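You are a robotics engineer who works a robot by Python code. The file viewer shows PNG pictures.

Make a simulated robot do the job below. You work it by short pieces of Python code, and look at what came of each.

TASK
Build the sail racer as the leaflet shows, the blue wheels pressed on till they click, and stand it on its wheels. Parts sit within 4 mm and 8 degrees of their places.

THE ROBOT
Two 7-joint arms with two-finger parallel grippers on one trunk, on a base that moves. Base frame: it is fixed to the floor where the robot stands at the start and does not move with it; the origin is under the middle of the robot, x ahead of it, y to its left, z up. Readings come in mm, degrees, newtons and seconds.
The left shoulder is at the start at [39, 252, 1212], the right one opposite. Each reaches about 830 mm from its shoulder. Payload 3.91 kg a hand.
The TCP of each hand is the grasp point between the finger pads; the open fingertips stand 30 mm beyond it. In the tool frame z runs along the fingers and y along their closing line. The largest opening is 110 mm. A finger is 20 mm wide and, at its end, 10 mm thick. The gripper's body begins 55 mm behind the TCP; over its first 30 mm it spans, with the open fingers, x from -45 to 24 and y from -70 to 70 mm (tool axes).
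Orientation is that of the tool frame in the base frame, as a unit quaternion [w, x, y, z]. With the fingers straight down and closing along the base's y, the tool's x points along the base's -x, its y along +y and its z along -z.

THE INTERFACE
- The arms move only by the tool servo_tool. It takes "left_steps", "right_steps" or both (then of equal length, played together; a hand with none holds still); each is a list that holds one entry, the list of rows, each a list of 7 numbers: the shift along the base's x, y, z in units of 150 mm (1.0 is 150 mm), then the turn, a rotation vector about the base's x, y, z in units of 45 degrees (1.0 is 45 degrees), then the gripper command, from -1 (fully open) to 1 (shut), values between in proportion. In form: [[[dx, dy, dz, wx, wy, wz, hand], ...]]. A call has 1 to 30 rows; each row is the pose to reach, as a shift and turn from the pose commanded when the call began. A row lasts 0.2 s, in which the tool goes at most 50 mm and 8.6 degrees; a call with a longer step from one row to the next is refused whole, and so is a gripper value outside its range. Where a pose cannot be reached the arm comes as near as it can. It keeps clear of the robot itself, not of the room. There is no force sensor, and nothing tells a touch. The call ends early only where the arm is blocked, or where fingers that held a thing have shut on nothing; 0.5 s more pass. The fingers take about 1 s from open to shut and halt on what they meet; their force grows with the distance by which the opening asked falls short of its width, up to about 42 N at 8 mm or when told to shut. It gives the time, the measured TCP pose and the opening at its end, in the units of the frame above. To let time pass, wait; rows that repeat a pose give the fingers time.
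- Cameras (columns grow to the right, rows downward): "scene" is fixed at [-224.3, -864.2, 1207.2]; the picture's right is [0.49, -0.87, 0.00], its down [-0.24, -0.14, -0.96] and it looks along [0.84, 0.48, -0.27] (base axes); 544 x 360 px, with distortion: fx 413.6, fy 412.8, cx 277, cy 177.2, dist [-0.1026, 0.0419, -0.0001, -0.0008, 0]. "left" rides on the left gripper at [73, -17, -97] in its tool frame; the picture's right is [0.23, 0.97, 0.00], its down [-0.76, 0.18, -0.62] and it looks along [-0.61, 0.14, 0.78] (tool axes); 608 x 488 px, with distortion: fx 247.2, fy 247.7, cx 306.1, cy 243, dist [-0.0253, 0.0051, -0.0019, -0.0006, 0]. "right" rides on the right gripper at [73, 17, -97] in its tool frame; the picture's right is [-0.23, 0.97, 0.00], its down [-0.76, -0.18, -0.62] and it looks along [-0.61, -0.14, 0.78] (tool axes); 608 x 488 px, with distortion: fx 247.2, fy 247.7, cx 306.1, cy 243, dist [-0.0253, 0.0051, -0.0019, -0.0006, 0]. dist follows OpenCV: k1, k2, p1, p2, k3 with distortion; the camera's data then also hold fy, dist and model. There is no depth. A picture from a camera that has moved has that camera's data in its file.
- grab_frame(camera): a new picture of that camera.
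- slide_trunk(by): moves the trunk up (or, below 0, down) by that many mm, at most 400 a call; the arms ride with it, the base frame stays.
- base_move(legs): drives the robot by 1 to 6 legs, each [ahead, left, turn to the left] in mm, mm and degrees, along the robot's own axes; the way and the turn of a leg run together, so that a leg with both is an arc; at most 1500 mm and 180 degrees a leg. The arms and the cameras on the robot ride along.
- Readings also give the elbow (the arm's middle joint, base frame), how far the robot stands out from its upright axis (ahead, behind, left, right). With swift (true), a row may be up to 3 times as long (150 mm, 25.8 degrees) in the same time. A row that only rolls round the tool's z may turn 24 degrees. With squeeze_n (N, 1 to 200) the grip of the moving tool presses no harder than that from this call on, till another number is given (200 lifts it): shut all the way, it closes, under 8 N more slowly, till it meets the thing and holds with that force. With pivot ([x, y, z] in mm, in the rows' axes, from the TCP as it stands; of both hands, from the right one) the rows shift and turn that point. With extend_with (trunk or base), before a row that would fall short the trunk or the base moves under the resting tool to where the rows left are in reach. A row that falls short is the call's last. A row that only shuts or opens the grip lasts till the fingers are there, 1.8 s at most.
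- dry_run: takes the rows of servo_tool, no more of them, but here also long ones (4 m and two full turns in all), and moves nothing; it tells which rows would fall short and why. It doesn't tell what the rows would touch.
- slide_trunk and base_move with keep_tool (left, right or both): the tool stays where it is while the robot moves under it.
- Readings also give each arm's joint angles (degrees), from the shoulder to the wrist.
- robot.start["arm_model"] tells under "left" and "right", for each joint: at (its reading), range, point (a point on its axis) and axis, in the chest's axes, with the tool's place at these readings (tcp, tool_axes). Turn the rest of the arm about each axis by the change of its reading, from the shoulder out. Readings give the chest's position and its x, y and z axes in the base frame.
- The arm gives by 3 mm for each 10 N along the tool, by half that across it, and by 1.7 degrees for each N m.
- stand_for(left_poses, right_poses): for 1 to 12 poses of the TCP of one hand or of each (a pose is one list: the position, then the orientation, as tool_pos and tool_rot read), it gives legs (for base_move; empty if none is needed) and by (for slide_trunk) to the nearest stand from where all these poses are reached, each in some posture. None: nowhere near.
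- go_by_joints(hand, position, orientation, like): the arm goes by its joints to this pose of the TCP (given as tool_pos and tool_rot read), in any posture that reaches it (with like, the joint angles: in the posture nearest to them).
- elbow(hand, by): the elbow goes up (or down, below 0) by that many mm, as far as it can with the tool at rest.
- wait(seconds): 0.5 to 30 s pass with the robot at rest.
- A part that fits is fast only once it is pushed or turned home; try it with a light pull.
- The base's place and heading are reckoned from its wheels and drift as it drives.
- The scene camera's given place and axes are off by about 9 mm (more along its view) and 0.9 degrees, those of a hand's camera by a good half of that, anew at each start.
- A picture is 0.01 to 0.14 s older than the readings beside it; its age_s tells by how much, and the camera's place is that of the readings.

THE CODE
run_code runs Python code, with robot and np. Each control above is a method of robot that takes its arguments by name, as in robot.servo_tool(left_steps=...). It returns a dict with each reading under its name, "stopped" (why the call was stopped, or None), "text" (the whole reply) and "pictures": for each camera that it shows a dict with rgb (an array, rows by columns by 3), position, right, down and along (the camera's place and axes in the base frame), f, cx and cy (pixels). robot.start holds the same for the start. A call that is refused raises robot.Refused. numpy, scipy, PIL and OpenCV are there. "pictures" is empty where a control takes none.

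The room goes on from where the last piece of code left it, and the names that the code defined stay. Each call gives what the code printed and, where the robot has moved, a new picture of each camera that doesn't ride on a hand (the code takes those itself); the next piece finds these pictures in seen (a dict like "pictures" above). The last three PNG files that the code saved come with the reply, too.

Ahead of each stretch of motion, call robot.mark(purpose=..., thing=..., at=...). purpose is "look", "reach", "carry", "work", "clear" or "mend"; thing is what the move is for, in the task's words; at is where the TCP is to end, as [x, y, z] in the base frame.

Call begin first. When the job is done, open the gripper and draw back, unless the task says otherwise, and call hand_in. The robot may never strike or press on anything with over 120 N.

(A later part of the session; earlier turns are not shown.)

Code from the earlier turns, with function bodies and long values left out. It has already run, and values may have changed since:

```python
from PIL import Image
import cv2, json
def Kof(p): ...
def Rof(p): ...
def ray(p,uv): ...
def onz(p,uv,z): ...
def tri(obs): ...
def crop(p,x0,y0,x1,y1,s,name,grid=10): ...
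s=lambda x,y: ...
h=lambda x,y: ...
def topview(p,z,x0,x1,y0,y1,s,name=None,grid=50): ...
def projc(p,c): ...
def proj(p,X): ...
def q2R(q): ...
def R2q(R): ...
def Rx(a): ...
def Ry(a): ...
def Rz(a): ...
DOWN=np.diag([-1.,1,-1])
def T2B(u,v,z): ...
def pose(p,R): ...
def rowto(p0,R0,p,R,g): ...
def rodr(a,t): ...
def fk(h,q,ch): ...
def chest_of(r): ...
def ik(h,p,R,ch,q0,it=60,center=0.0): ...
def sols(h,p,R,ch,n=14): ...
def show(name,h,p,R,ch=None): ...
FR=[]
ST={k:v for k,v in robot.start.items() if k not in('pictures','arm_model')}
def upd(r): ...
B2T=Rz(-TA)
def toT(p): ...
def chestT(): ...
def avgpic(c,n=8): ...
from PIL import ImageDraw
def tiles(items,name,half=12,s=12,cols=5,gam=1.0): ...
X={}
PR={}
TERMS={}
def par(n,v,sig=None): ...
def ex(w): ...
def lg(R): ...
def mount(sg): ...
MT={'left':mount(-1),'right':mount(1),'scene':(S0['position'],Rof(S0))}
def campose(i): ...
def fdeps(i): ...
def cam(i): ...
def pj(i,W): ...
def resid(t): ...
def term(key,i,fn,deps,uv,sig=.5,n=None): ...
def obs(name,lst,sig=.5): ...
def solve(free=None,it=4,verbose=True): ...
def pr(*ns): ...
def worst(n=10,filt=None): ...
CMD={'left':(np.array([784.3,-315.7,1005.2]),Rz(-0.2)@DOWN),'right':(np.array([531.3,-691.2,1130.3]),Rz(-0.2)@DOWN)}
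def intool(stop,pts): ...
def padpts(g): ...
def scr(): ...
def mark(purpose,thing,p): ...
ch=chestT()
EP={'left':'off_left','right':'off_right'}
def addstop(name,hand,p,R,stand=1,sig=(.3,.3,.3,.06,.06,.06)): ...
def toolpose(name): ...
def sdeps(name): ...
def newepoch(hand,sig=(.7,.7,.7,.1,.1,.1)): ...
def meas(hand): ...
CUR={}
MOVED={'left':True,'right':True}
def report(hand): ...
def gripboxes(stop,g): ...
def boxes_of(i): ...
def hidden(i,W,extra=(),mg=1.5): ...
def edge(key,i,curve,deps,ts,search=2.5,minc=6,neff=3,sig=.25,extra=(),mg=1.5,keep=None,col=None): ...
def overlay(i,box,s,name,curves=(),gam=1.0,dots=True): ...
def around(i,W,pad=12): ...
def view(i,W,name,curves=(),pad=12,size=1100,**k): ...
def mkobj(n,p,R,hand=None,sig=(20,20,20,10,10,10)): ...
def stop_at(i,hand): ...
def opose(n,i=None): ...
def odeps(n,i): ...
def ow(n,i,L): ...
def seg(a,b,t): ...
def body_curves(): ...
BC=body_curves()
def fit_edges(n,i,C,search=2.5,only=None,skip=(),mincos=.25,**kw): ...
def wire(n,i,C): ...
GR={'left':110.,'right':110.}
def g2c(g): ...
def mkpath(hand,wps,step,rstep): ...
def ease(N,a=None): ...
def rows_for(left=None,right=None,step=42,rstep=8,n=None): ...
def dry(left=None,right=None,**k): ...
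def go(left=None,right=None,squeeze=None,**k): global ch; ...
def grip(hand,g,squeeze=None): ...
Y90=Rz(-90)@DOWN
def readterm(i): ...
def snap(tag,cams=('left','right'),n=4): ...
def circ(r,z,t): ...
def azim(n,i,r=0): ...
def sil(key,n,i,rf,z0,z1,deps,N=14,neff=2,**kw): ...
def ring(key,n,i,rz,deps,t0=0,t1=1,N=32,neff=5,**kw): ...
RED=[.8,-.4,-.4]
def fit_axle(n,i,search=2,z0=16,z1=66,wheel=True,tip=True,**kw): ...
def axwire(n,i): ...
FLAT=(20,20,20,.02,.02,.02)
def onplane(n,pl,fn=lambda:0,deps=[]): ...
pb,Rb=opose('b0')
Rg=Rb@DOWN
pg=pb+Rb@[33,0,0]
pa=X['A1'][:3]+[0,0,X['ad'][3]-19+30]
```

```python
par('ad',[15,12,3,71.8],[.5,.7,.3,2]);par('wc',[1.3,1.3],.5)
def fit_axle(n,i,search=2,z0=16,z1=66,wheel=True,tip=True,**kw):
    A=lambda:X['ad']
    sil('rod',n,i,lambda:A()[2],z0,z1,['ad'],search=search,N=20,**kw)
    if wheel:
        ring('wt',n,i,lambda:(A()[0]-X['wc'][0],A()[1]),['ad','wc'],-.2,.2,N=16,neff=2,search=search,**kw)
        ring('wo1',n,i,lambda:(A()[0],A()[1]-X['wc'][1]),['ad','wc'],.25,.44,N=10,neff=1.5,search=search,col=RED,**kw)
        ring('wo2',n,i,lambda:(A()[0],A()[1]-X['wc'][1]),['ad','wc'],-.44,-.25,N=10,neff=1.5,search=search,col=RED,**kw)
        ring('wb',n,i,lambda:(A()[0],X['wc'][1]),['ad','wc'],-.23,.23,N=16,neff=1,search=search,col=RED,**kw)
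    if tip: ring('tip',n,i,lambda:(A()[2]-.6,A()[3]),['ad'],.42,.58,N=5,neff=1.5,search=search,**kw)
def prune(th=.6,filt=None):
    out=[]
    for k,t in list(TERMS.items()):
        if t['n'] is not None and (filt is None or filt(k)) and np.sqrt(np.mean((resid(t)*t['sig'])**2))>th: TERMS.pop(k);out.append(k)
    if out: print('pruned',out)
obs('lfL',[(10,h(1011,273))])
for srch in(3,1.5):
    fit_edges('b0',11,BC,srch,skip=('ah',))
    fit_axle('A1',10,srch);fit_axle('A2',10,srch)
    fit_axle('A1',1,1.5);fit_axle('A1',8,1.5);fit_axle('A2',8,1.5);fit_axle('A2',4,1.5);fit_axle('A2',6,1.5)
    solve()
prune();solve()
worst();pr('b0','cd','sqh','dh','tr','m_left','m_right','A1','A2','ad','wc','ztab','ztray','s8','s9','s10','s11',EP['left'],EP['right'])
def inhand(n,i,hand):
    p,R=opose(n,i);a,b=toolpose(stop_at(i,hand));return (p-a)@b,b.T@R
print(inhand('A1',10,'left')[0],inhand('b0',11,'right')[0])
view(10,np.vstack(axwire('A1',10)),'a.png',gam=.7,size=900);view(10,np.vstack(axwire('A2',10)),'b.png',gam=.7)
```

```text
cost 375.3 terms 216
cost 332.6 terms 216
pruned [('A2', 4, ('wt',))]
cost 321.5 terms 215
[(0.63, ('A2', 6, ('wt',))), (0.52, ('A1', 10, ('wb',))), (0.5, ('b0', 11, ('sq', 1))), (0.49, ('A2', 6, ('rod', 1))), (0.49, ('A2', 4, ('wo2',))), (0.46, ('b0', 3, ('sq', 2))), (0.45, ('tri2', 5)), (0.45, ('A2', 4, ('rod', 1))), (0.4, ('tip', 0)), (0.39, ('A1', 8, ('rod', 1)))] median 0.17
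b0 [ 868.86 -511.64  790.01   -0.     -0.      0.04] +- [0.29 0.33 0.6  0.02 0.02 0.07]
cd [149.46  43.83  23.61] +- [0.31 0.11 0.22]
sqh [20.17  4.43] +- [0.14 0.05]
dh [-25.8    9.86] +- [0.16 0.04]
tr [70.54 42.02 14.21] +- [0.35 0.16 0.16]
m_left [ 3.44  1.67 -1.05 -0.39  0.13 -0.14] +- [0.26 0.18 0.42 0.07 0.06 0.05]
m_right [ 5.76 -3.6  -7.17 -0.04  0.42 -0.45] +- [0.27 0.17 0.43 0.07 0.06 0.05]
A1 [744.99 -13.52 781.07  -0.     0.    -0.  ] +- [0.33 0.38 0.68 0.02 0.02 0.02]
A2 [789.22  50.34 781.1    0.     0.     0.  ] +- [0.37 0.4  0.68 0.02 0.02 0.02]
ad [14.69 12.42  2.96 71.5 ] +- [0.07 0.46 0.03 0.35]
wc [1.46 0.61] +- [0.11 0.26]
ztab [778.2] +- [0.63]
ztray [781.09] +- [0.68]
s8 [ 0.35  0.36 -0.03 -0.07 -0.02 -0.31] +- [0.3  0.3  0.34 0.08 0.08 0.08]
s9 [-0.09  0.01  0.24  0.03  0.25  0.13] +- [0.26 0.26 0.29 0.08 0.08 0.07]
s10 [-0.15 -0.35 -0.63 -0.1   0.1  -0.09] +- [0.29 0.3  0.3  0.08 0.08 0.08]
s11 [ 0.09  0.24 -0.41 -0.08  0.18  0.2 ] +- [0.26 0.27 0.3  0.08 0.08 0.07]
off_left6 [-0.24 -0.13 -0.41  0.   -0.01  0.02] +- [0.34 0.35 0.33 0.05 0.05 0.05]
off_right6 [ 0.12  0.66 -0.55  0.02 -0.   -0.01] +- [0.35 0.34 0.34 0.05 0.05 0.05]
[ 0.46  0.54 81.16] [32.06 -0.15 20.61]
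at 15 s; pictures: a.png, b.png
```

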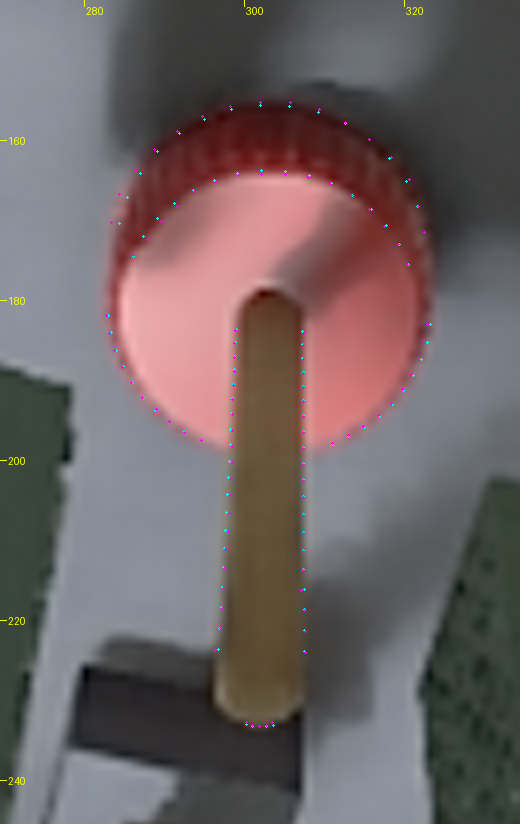

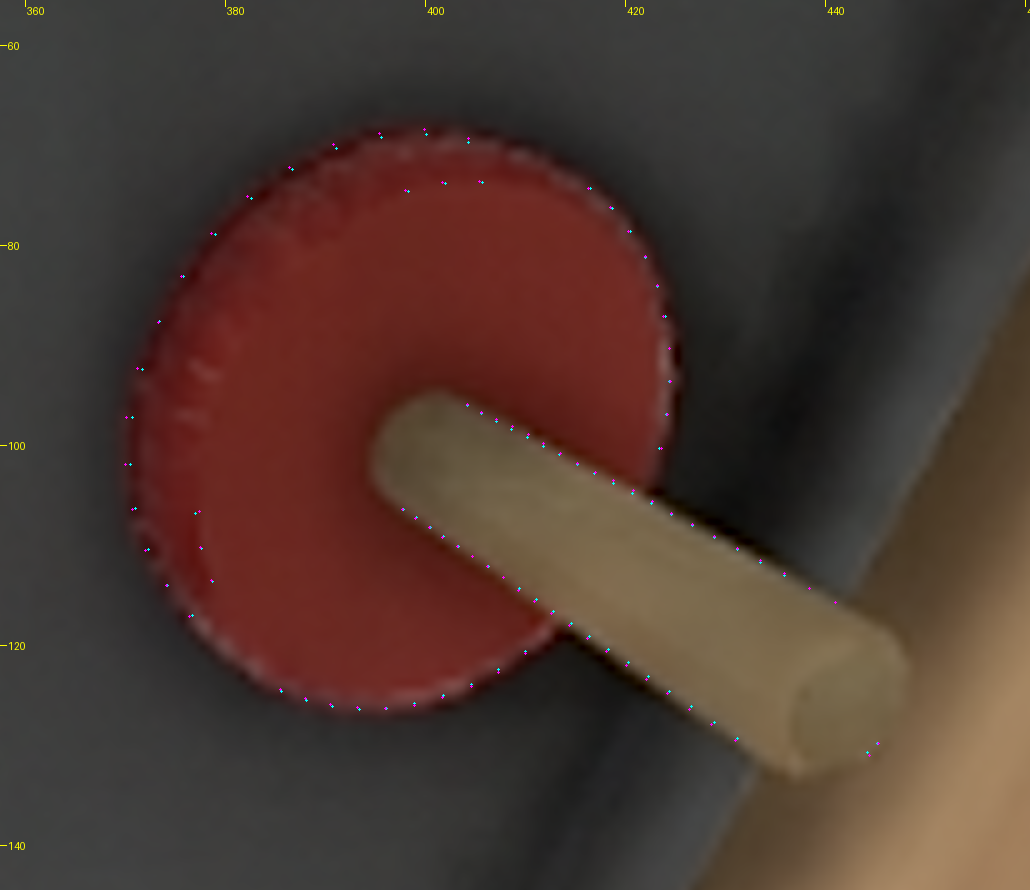

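```python
mark('reach','green body and red-wheel axle',CMD['right'][0])
go(left=[CMD['left']+(0,)],right=[CMD['right']+(0,)],n=1,squeeze=30)
iL,iR=snap('closed')
def rectify(i,fn,a0,a1,b0,b1,s_):
    A,Bb=np.meshgrid(a0+(np.arange(int((a1-a0)*s_))+.5)/s_,b1-(np.arange(int((b1-b0)*s_))+.5)/s_)
    uv=pj(i,fn(A.ravel(),Bb.ravel())).astype(np.float32)
    return np.clip(cv2.remap(FR[i]['pic']['img'],uv[:,0].reshape(A.shape),uv[:,1].reshape(A.shape),cv2.INTER_CUBIC),0,255)
ims=[]
for i in(3,4,6):
    t=rectify(i,lambda a,b:ow('b0',i,np.c_[a,0*a-22,b]),-80,80,-16,16,8);im=Image.fromarray(np.clip(t*2.2,0,255).astype(np.uint8));d=ImageDraw.Draw(im)
    for f_ in(-52,52): d.ellipse([(f_+80-3.5)*8,(16+5-3.5)*8,(f_+80+3.5)*8,(16+5+3.5)*8],outline=(255,0,255))
    ims.append(np.array(im))
Image.fromarray(np.vstack(ims)).save('a.png')
```

```text
!! None {"left joints allow a turn about the tool's z of": [120.0, -220.0], "right joints allow a turn about the tool's z of": [230.0, -110.0]}
left cmd [744.98 -13.35 863.28] read-cmd [-0.42 -1.92 -0.78] [-0.03  0.16 -0.07] fk-cmd [-0.74 -1.35  0.4 ] [-0.04  0.14 -0.13] gap 4.7 q [95.1, 49.3, -79.0, 94.3, 76.9, -86.7, -45.8] trunk 97.0
right cmd [ 866.16 -544.48  811.64] read-cmd [ 0.11 -0.39 -0.94] [-0.02  0.16  0.18] fk-cmd [ 0.31 -0.22  1.2 ] [-0.02  0.09  0.24] gap 43.9 q [100.6, 21.2, -89.8, 47.2, -96.6, 77.2, -58.7] trunk 97.0
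closed#12 {'left': 12, 'right': 13}
at 17 s; pictures: scene, left.png, right.png, a.png
```

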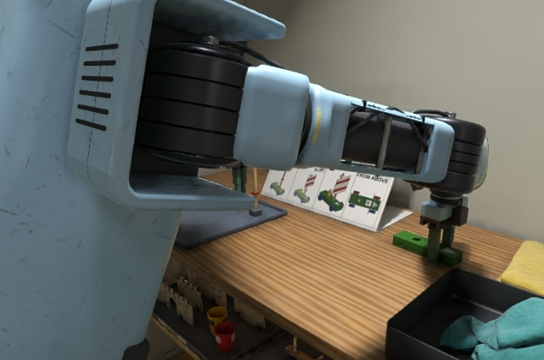

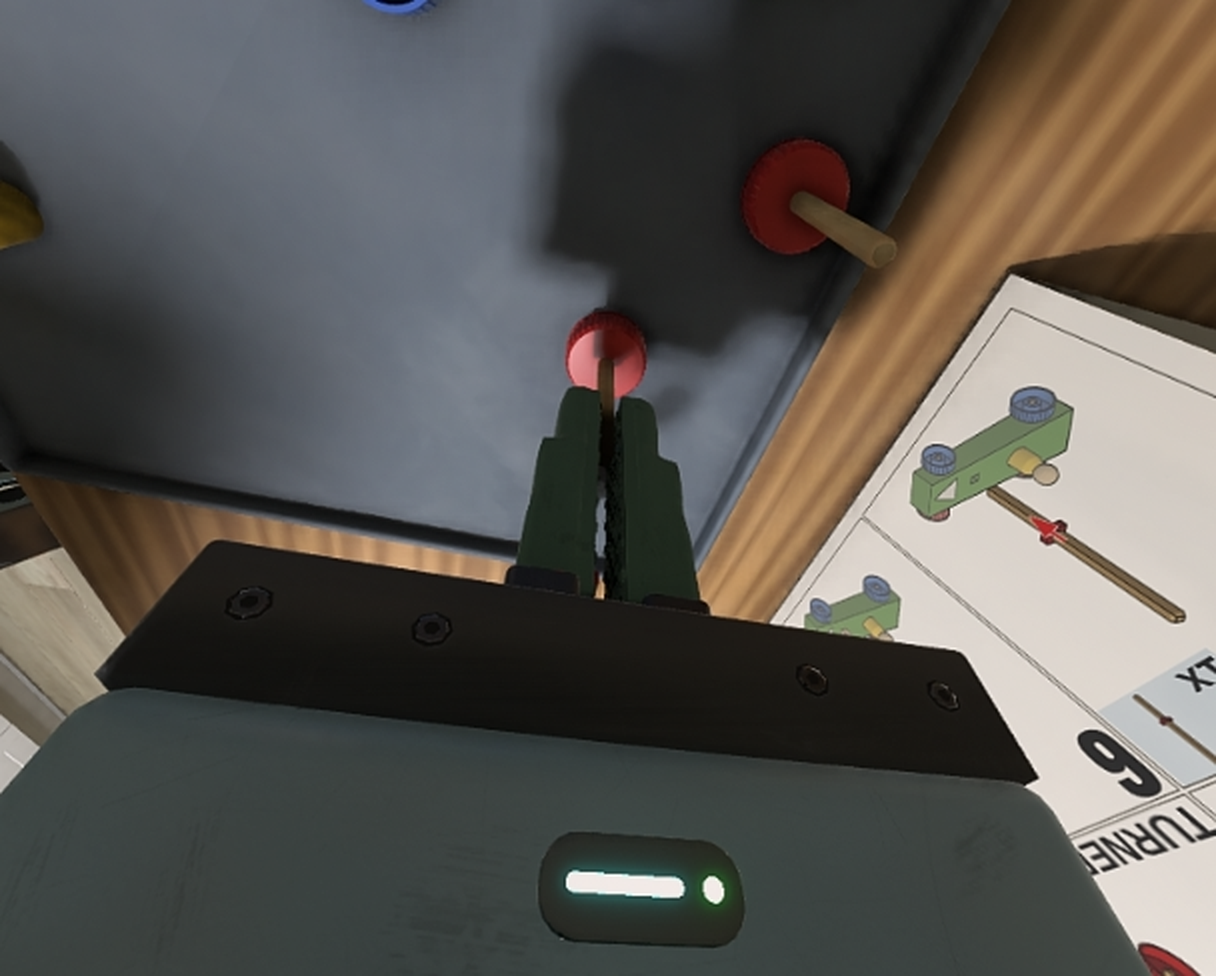

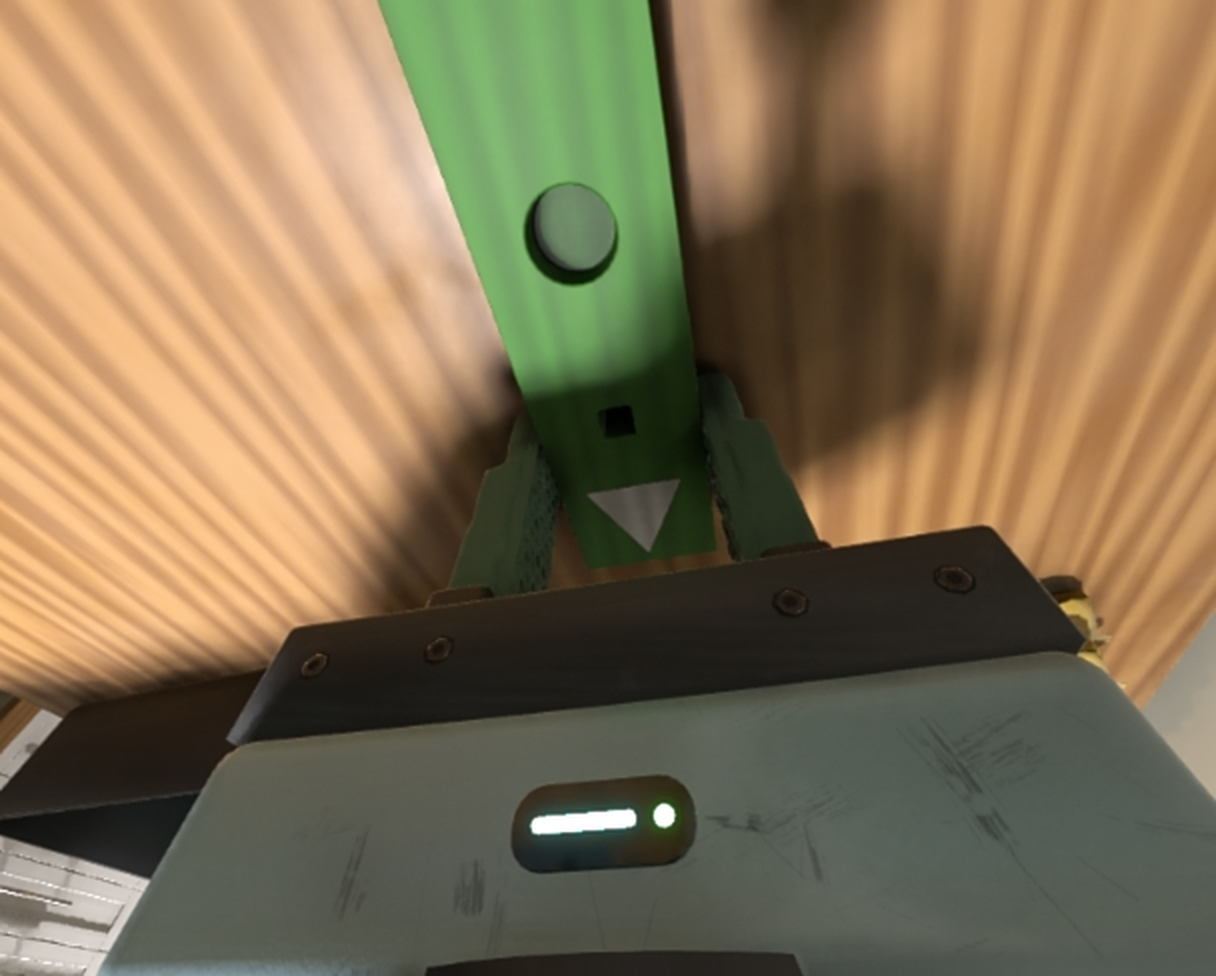

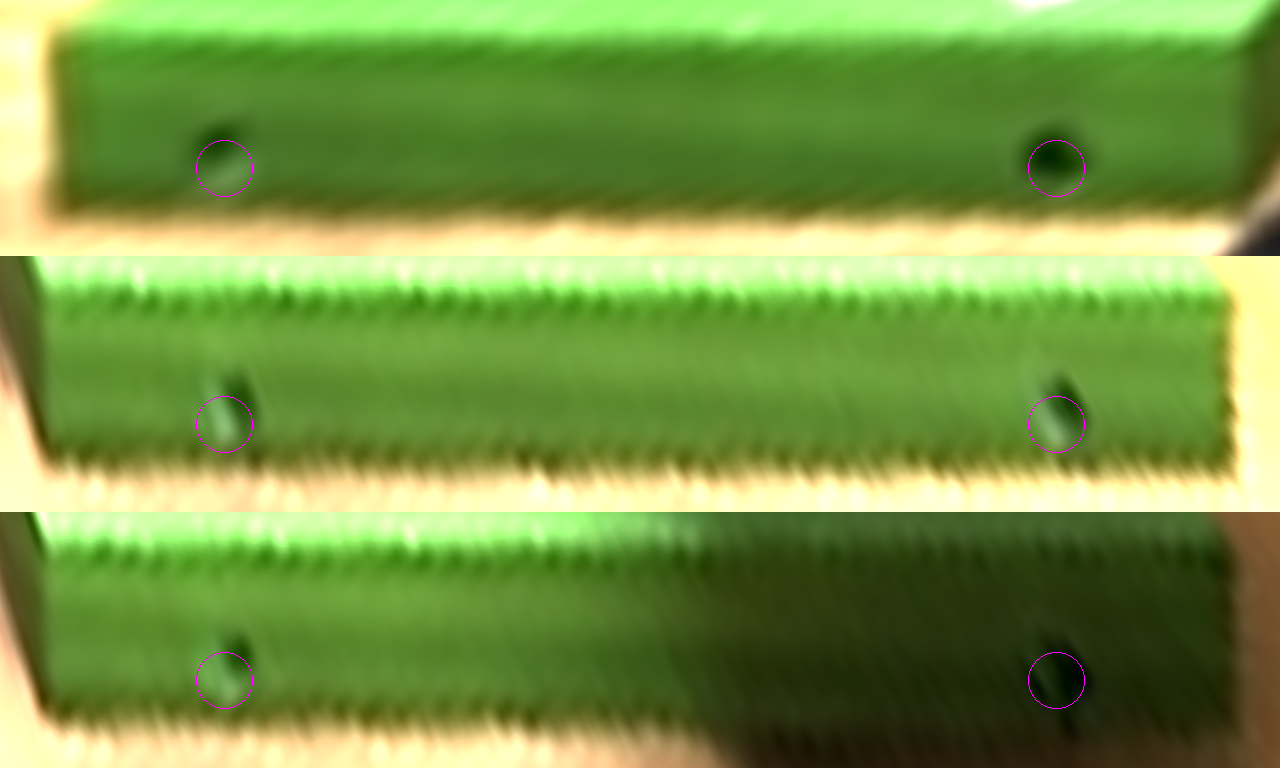

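```python
par('ah',[52,-52,-4,3.7],1)
def frame(f,n): f=np.array(f,float);f/=np.linalg.norm(f);n=np.array(n,float);n/=np.linalg.norm(n);return np.array([f,np.cross(n,f),n]).T
Hc=np.array([690,-430,890.]);HR=frame([-1,0,0],[0,-1,1])
pH=Hc+HR@[32,0,20.6];RH=HR@DOWN
pR,RR=CMD['right'];mid=ex(.35*lg(RH@RR.T))@RR
wr=[(pR+[-4,0,35],RR),([800,-515,895],mid),(pH,RH)]
zpl=CMD['left'][0][2]-3.0+0.1
wl=[([741,-11,895],Y90),([672,-48,915],Y90),([635,-170,908],Y90),([628,-283,880],Y90),([628,-290,zpl+4],Y90)]
a=dry(left=wl,right=wr)
if a:
    mark('carry','red-wheel axle and green body',[628,-290,zpl])
    go(left=wl,right=wr)
    iL,iR=snap('site1')
```

```text
rows 19 every row is in reach
!! None {"left joints allow a turn about the tool's z of": [170.0, -180.0], "right joints allow a turn about the tool's z of": [130.0, -220.0]}
left cmd [ 628.   -290.    864.38] read-cmd [ 1.16 -0.81 -0.38] [-0.12  0.23 -0.14] fk-cmd [ 0.08 -0.39  1.21] [-0.01  0.08 -0.12] gap 4.7 q [93.9, 17.1, -84.1, 105.7, 70.4, -94.8, -3.2] trunk 97.0
right cmd [ 658.   -444.57  904.57] read-cmd [1.14 0.31 0.03] [-0.09  0.08 -0.28] fk-cmd [-0.42 -0.31  1.51] [-0.12 -0.01 -0.14] gap 43.9 q [88.3, 56.2, -77.5, 114.1, -77.6, 51.1, 45.2] trunk 97.0
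site1#14 {'left': 14, 'right': 15}
at 21 s; pictures: scene, left.png, right.png
```

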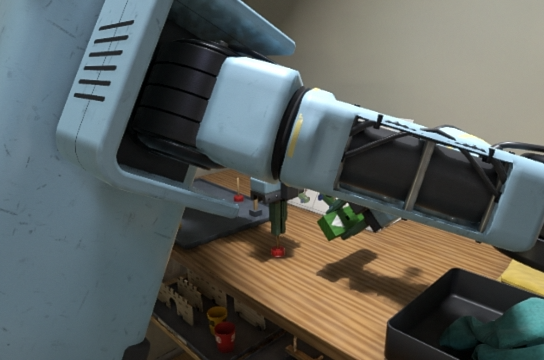

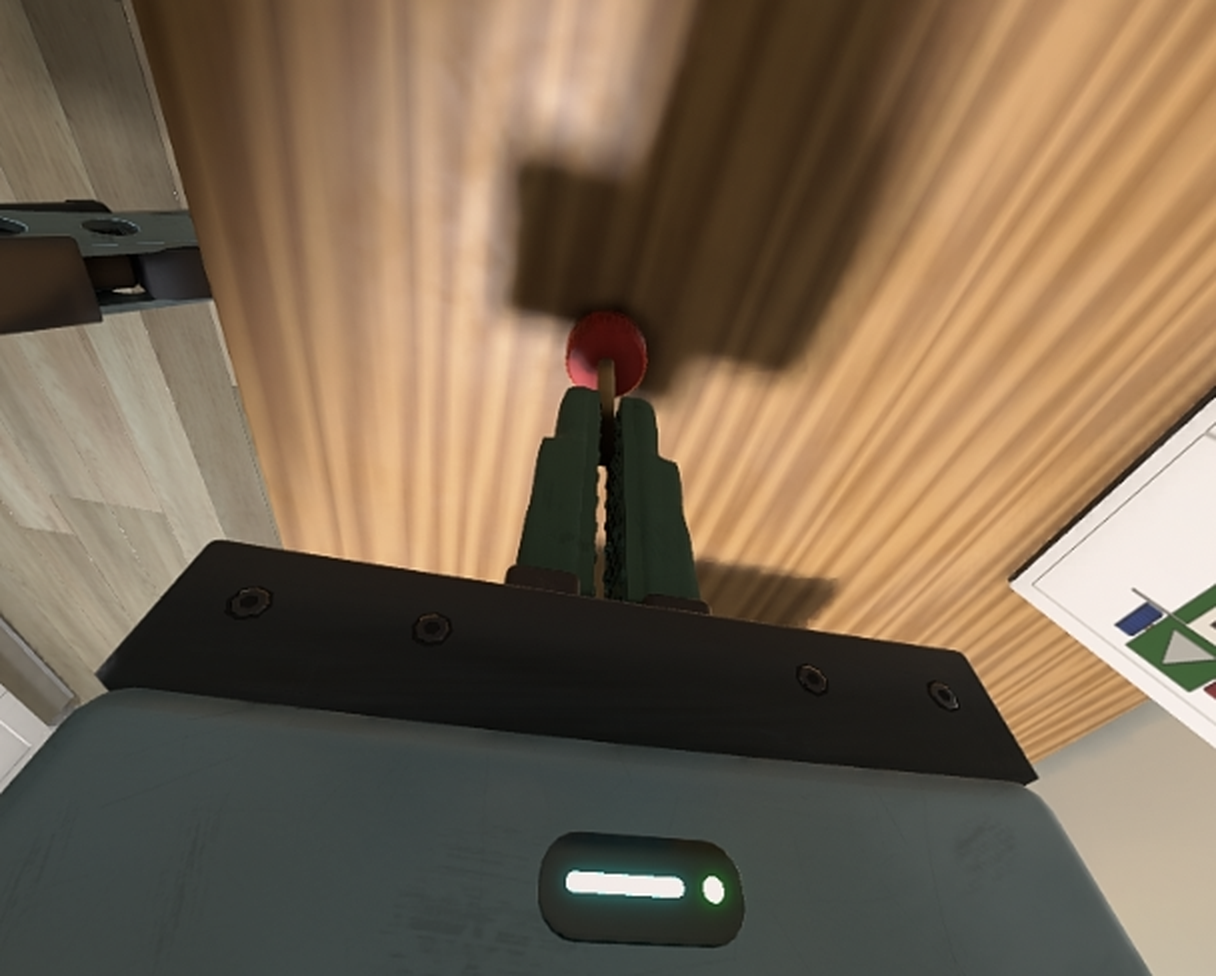

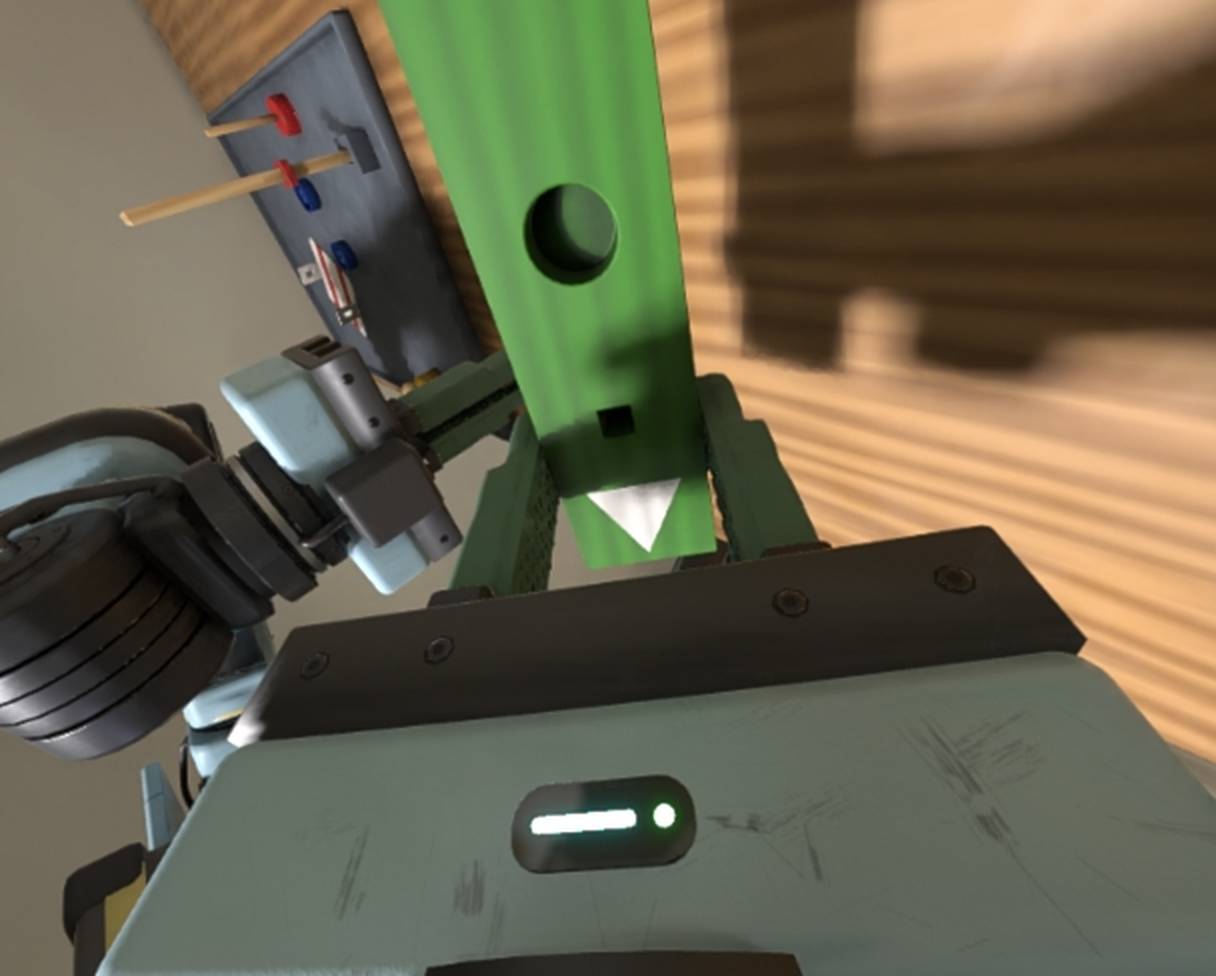

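```python
def go(left=None,right=None,squeeze=None,**k):
    global ch
    a=rows_for(left,right,**k)
    if squeeze: a['squeeze_n']=squeeze
    r=upd(robot.servo_tool(**a));ch=chestT()
    extra={k:v for k,v in r.items() if k not in robot.start and k!='pictures' and 'allow a turn' not in k}
    if r['stopped'] or extra: print('!!',r['stopped'],extra)
    for h_,w in(('left',left),('right',right)):
        if w:
            if np.abs(np.array(w[-1][0])-CMD[h_][0]).max()>1e-6 or np.abs(w[-1][1]-CMD[h_][1]).max()>1e-6 or len(w)>1: MOVED[h_]=True
            CMD[h_]=(np.array(w[-1][0],float),w[-1][1])
            for x in w:
                if len(x)>2: GR[h_]=x[2]
            report(h_)
    if r['stopped']: raise RuntimeError(r['text'])
    return r
mark('carry','red-wheel axle',[628,-290,zpl])
go(left=[([628,-290,zpl-.2],Y90)],n=2)
mark('clear','red-wheel axle',[628,-290,zpl])
grip('left',26)
i1,_=snap('placed1')
pa2=X['A2'][:3]+[0,0,82.2]
wl=[([628,-289,900],Y90),([650,-170,935],Y90),([690,-30,940],Y90),([775,42,915],Y90),(pa2+[0,0,30],Y90),(pa2,Y90)]
if dry(left=wl):
    mark('reach','second red-wheel axle',pa2)
    go(left=wl)
    iL,iR=snap('around2')
```

```text
left cmd [ 628.   -290.    860.18] read-cmd [-0.14 -0.71  0.62] [ 0.04  0.25 -0.14] fk-cmd [-0.42 -1.24  0.87] [-0.06  0.18 -0.21] gap 4.7 q [93.5, 17.0, -84.4, 105.4, 70.0, -94.4, -3.4] trunk 97.0
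left cmd [ 628.   -290.    860.18] read-cmd [-0.14 -0.71  0.52] [ 0.04  0.25 -0.14] fk-cmd [-0.42 -1.24  0.87] [-0.06  0.18 -0.21] gap 25.7 q [93.5, 17.0, -84.4, 105.4, 70.0, -94.4, -3.4] trunk 97.0
placed1#16 {'left': 16, 'right': 17}
rows 16 every row is in reach
left cmd [789.22  50.34 863.3 ] read-cmd [-1.28 -0.41 -1.6 ] [ 0.04  0.25 -0.14] fk-cmd [-0.6  -0.54 -0.51] [-0.09  0.21 -0.18] gap 25.7 q [94.9, 48.5, -76.0, 79.1, 77.5, -86.4, -60.6] trunk 97.0
around2#18 {'left': 18, 'right': 19}
at 26 s; pictures: scene, left.png, right.png
```

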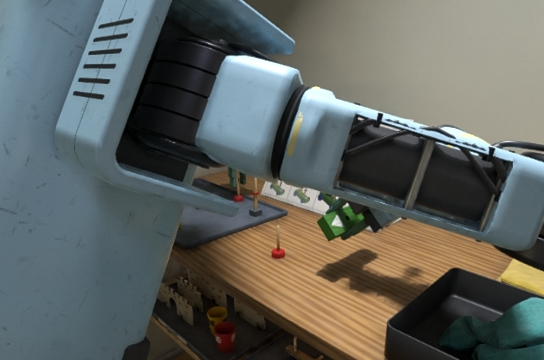

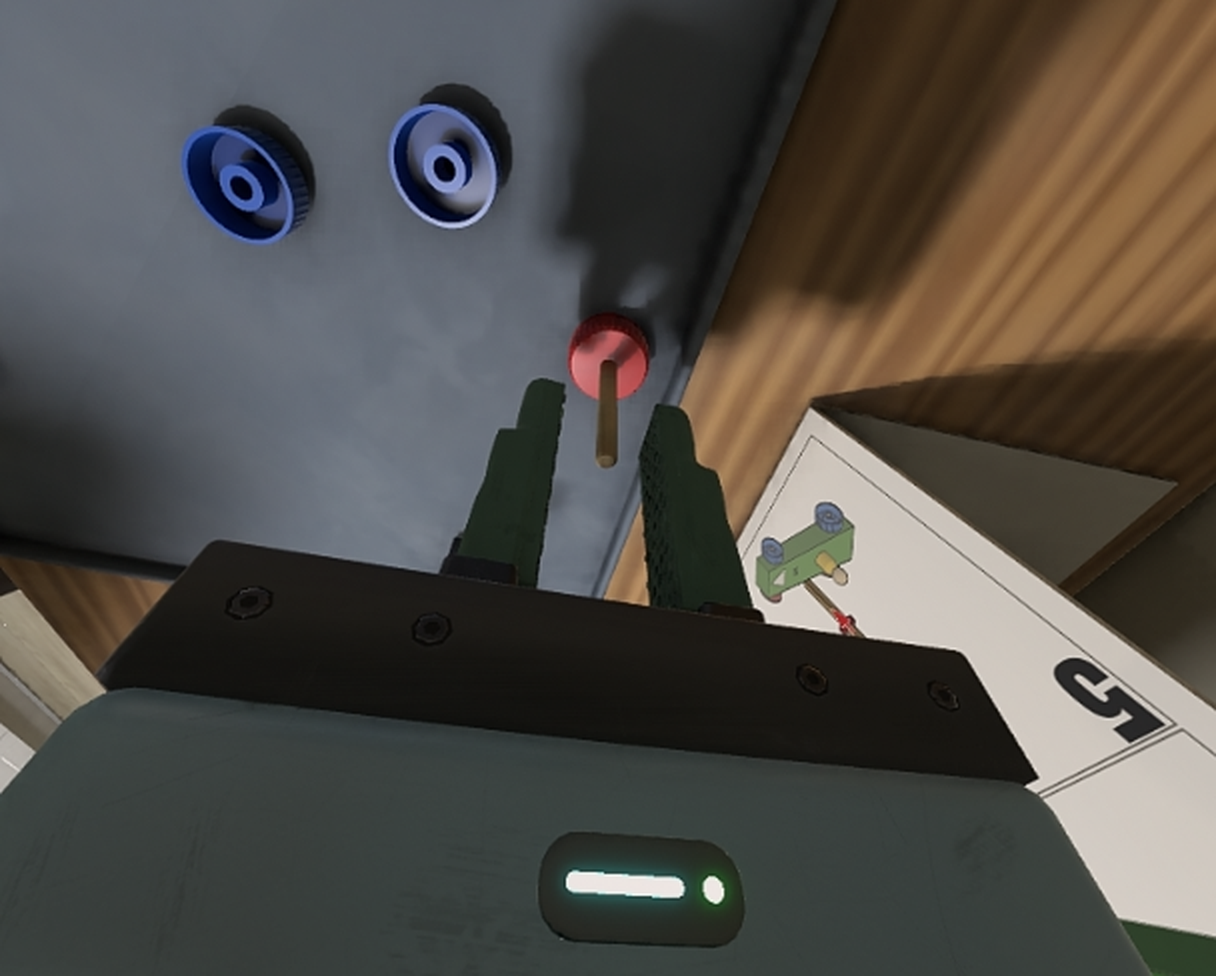

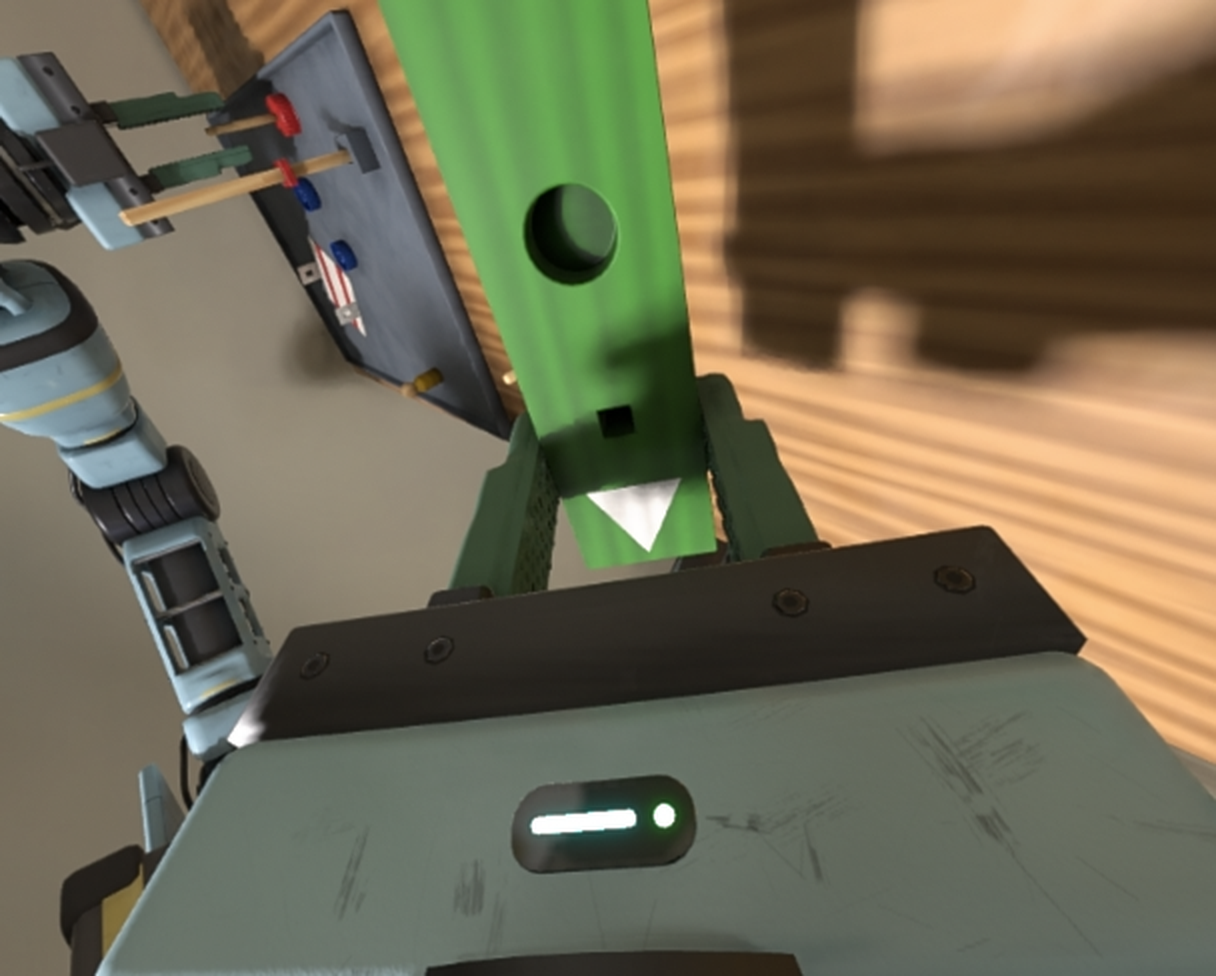

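```python
par('bw',[14.7,13.3,12,5.7,3.1,10],[.5,.7,.3,1,.5,2])
BLUE=[-.5,-.3,.8]
def fit_blue(n,i,search=1.5,**kw):
    B=lambda:X['bw']
    ring('ro',n,i,lambda:(B()[0],B()[2]),['bw'],N=40,search=search,**kw)
    ring('ri',n,i,lambda:(B()[1],B()[2]),['bw'],N=40,search=search,**kw)
    ring('ho',n,i,lambda:(B()[3],B()[5]),['bw'],N=24,neff=3,search=search,**kw)
    ring('hi',n,i,lambda:(B()[4],B()[5]),['bw'],N=20,neff=3,search=search,**kw)
def bwire(n,i):
    t=np.linspace(0,1,30);B=X['bw'];return [ow(n,i,circ(r,z,t)) for r,z in((B[0],0),(B[0],B[2]),(B[3],B[5]),(B[4],B[5]))]
def drop(n):
    for k in [k for k,t in TERMS.items() if n in t['deps']]: TERMS.pop(k)
obs('lfL',[(18,h(810,406))]);obs('lfR',[(14,h(1012,582))])
mkobj('P1',[628,-290,778.2],np.eye(3),sig=FLAT);onplane('P1','ztab')
for n,uv in(('W1',h(241,186)),('W2',h(444,167))):
    mkobj(n,onz(cam(18),uv,791)-[0,0,10],np.eye(3),sig=FLAT);onplane(n,'ztray')
for srch in(2,1.2):
    fit_axle('A2',18,srch);fit_axle('P1',16,srch);fit_axle('A2',15,srch,wheel=False)
    for n in('W1','W2'): fit_blue(n,18,1.2);fit_blue(n,8,1.0)
    solve()
prune();worst();pr('W1','W2','bw','P1','A2','ztab','ztray');print(inhand('A2',18,'left')[0],inhand('P1',16,'left')[0])
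view(18,np.vstack(bwire('W1',18)+bwire('W2',18)),'a.png',gam=.8,size=1400)
assert abs(inhand('A2',18,'left')[0][1])<1.5
grip('left',0,30)
wl=[(pa2+[-3,0,30],Y90),([715,20,918],Y90),([665,-70,922],Y90),([705,-190,910],Y90),([732,-282,882],Y90),([732,-290,zpl+4],Y90)]
if dry(left=wl):
    mark('carry','second red-wheel axle',[732,-290,zpl])
    go(left=wl)
    iL,iR=snap('site2')
```

```text
cost 550.2 terms 260
cost 423.1 terms 260
pruned [('A2', 6, ('wt',)), ('P1', 16, ('wt',))]
[(0.73, ('lfR', 4)), (0.63, ('lfR', 14)), (0.54, ('A1', 10, ('wb',))), (0.5, ('A2', 4, ('wo2',))), (0.49, ('A2', 6, ('rod', 1))), (0.49, ('b0', 11, ('sq', 1))), (0.47, ('A2', 18, ('wb',))), (0.46, ('b0', 3, ('sq', 2))), (0.46, ('tri2', 5)), (0.45, ('A2', 4, ('rod', 1)))] median 0.16
W1 [671.04  80.41 781.41  -0.     0.    -0.  ] +- [0.35 0.36 0.55 0.02 0.02 0.02]
W2 [730.13  98.53 781.42  -0.     0.     0.  ] +- [0.32 0.35 0.55 0.02 0.02 0.02]
bw [15.15 13.7  12.47  6.    3.11 11.06] +- [0.05 0.05 0.25 0.05 0.05 0.28]
P1 [ 628.17 -289.62  778.05   -0.     -0.      0.  ] +- [0.43 0.53 0.57 0.02 0.02 0.02]
A2 [789.62  50.2  781.4    0.     0.01  -0.  ] +- [0.29 0.32 0.55 0.02 0.02 0.02]
ztab [778.06] +- [0.57]
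ztray [781.41] +- [0.55]
[-0.03  1.01 80.98] [ 0.57  0.06 81.77]
left cmd [789.22  50.34 863.3 ] read-cmd [ 0.01 -0.83  0.3 ] [ 0.04  0.25 -0.14] fk-cmd [-0.36 -0.4   0.38] [-0.04  0.19 -0.18] gap 4.7 q [95.0, 48.5, -76.0, 79.1, 77.5, -86.5, -60.6] trunk 97.0
rows 14 every row is in reach
left cmd [ 732.   -290.    864.38] read-cmd [ 1.08 -0.27  0.22] [ 0.04  0.25 -0.14] fk-cmd [ 0.64 -0.32 -0.33] [-0.    0.18 -0.14] gap 4.7 q [96.5, 11.9, -81.7, 81.7, 71.7, -91.6, -21.7] trunk 97.0
site2#20 {'left': 20, 'right': 21}
at 31 s; pictures: scene, a.png, left.png, right.png
```

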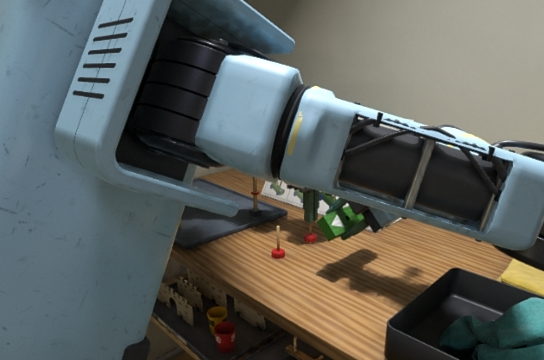

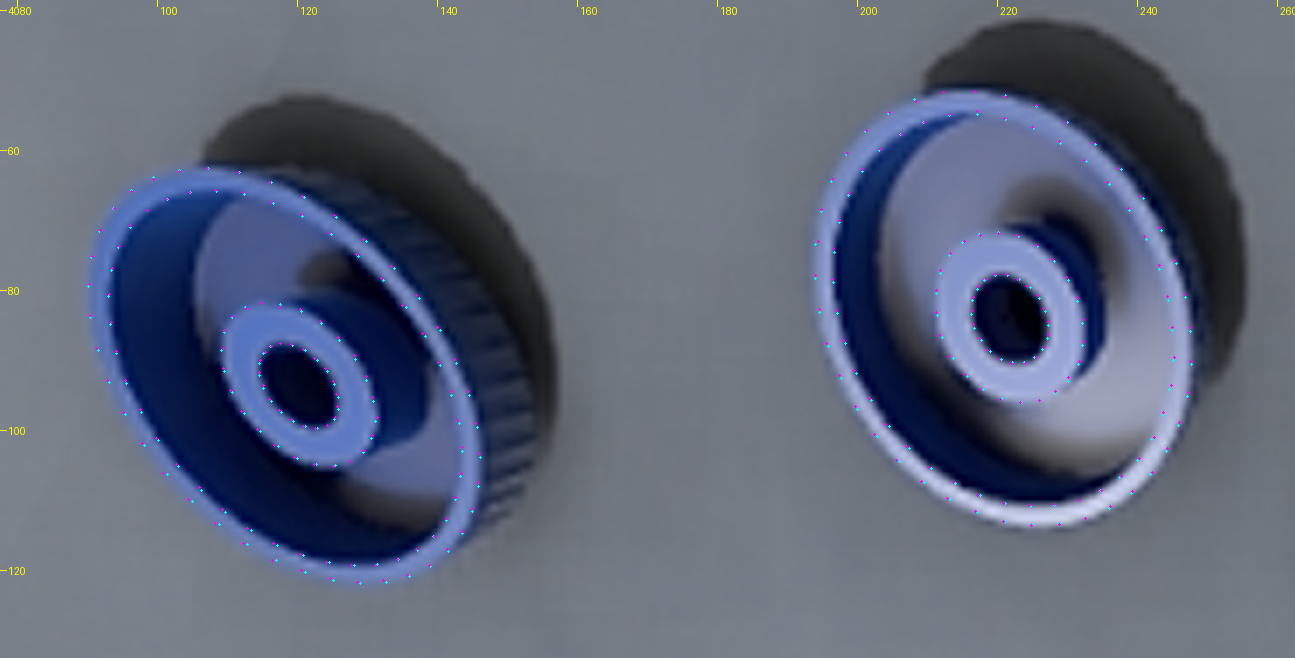

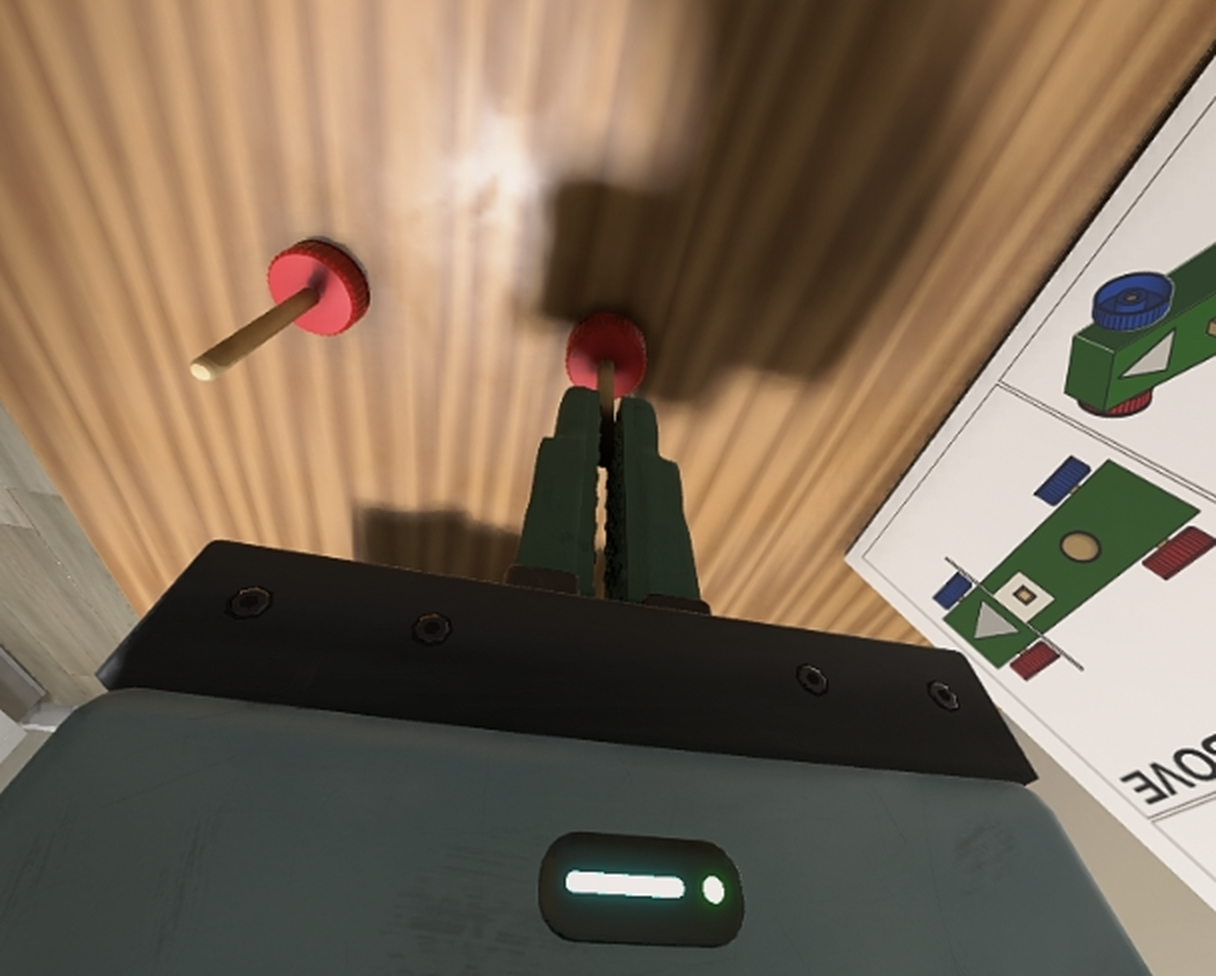

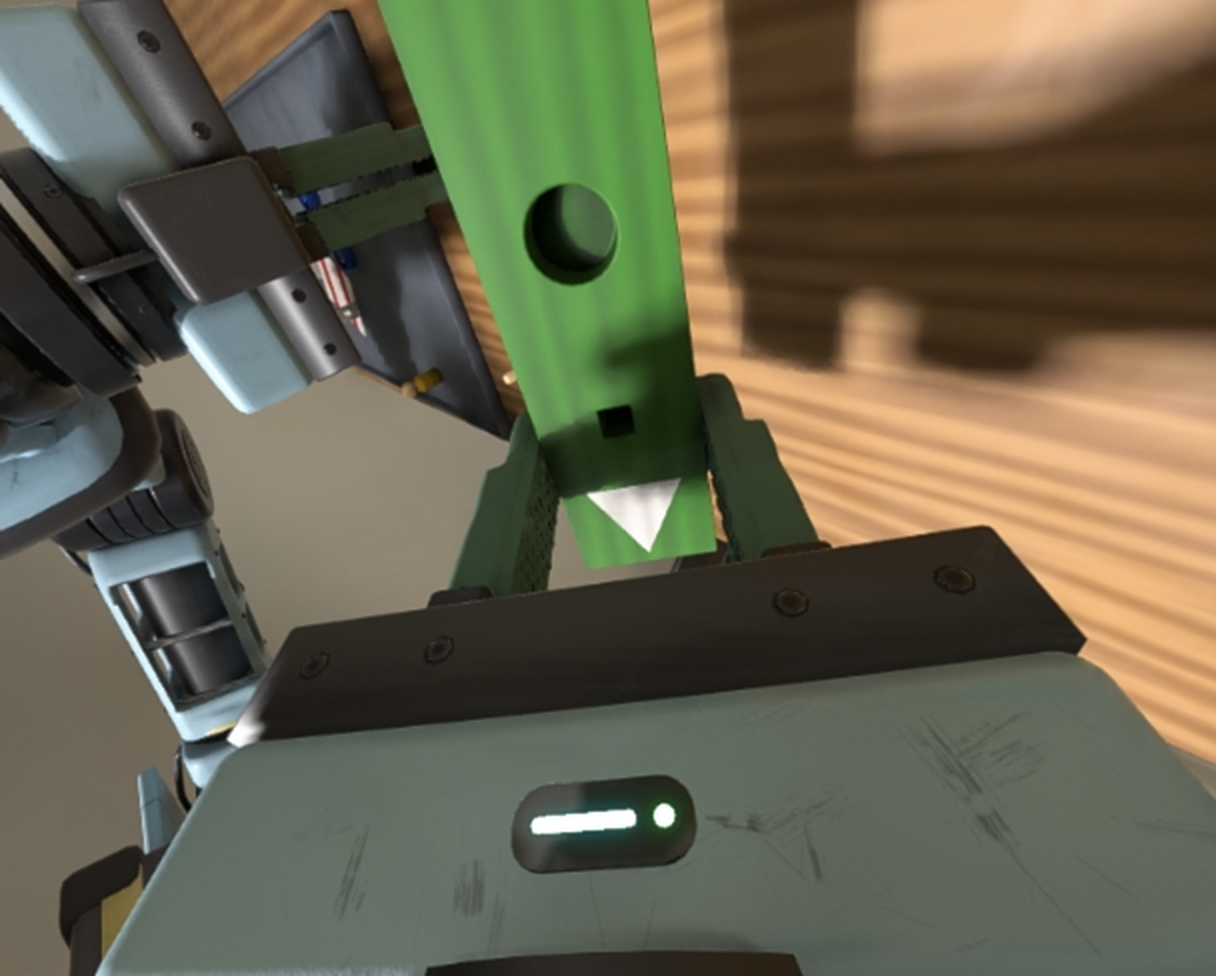

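```python
obs('lfR',[(20,h(845,557))])
mkobj('H2',[0,0,81],Y90.T,hand='left',sig=(2,.4,.3,.3,.3,.02))
for srch in(2,1.2):
    fit_axle('P1',20,srch);fit_axle('H2',20,srch,z1=40,tip=False)
    solve()
prune();worst();pr('P1','H2','s20','s16','ztab','ad','m_left')
p2=opose('H2',20)[0];print(p2,np.linalg.norm((p2-X['P1'][:3])[:2]))
view(20,np.vstack(axwire('P1',20)+axwire('H2',20)),'a.png',gam=.8,size=1500)
# leaflet plan view
c=cam(20);cor=[h(1108,459),h(1202,511),h(1001,668),h(945,620)]
nn=np.array([(lambda d:(d@Rof(c))[:2]/(d@Rof(c))[2])(ray(c,uv)[1]) for uv in cor],np.float32)
Hm=cv2.getPerspectiveTransform(np.float32([[-75,-22],[-75,22],[75,22],[75,-22]]),nn)
def fn(a,b):
    q=np.c_[a,b,0*a+1]@Hm.T;q/=q[:,2:];return c['position']+100*q@Rof(c).T
im=Image.fromarray(rectify(20,fn,-85,85,-50,50,8).astype(np.uint8));d=ImageDraw.Draw(im)
for f_ in(-67,-52,-37,37,52,67):
    for y in(-36,-24,24,36): a,b=(f_+85)*8,(50-y)*8;d.ellipse([a-2,b-2,a+2,b+2],fill=(255,255,0))
im.save('b.png')
overlay(20,(525,125,608,215),10,'c.png',dots=False,gam=.7)
```

```text
cost 451.3 terms 274
cost 431.9 terms 274
[(0.72, ('lfR', 4)), (0.64, ('lfR', 14)), (0.57, ('A1', 10, ('wb',))), (0.51, ('A2', 18, ('wb',))), (0.5, ('A2', 4, ('wo2',))), (0.5, ('A2', 6, ('rod', 1))), (0.49, ('b0', 11, ('sq', 1))), (0.45, ('b0', 3, ('sq', 2))), (0.45, ('tri2', 5)), (0.45, ('A2', 4, ('rod', 1)))] median 0.16
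P1 [ 628.57 -290.15  777.58   -0.     -0.     -0.  ] +- [0.33 0.41 0.51 0.02 0.02 0.02]
H2 [ 0.09 -0.06 80.96  0.06  0.   -0.  ] +- [0.26 0.12 0.29 0.25 0.29 0.02]
s20 [ 0.3   0.3   0.1   0.01  0.2  -0.11] +- [0.29 0.3  0.31 0.08 0.08 0.08]
s16 [ 0.49 -0.17  0.26 -0.04  0.16 -0.13] +- [0.3  0.3  0.33 0.08 0.08 0.08]
ztab [777.58] +- [0.51]
ad [14.71 12.2   2.95 71.03] +- [0.06 0.39 0.02 0.24]
m_left [ 3.37  1.75 -0.8  -0.4   0.09 -0.09] +- [0.24 0.16 0.38 0.06 0.05 0.04]
[ 732.15 -289.76  783.02] 103.58143980595746
at 31 s; pictures: a.png, b.png, c.png
```

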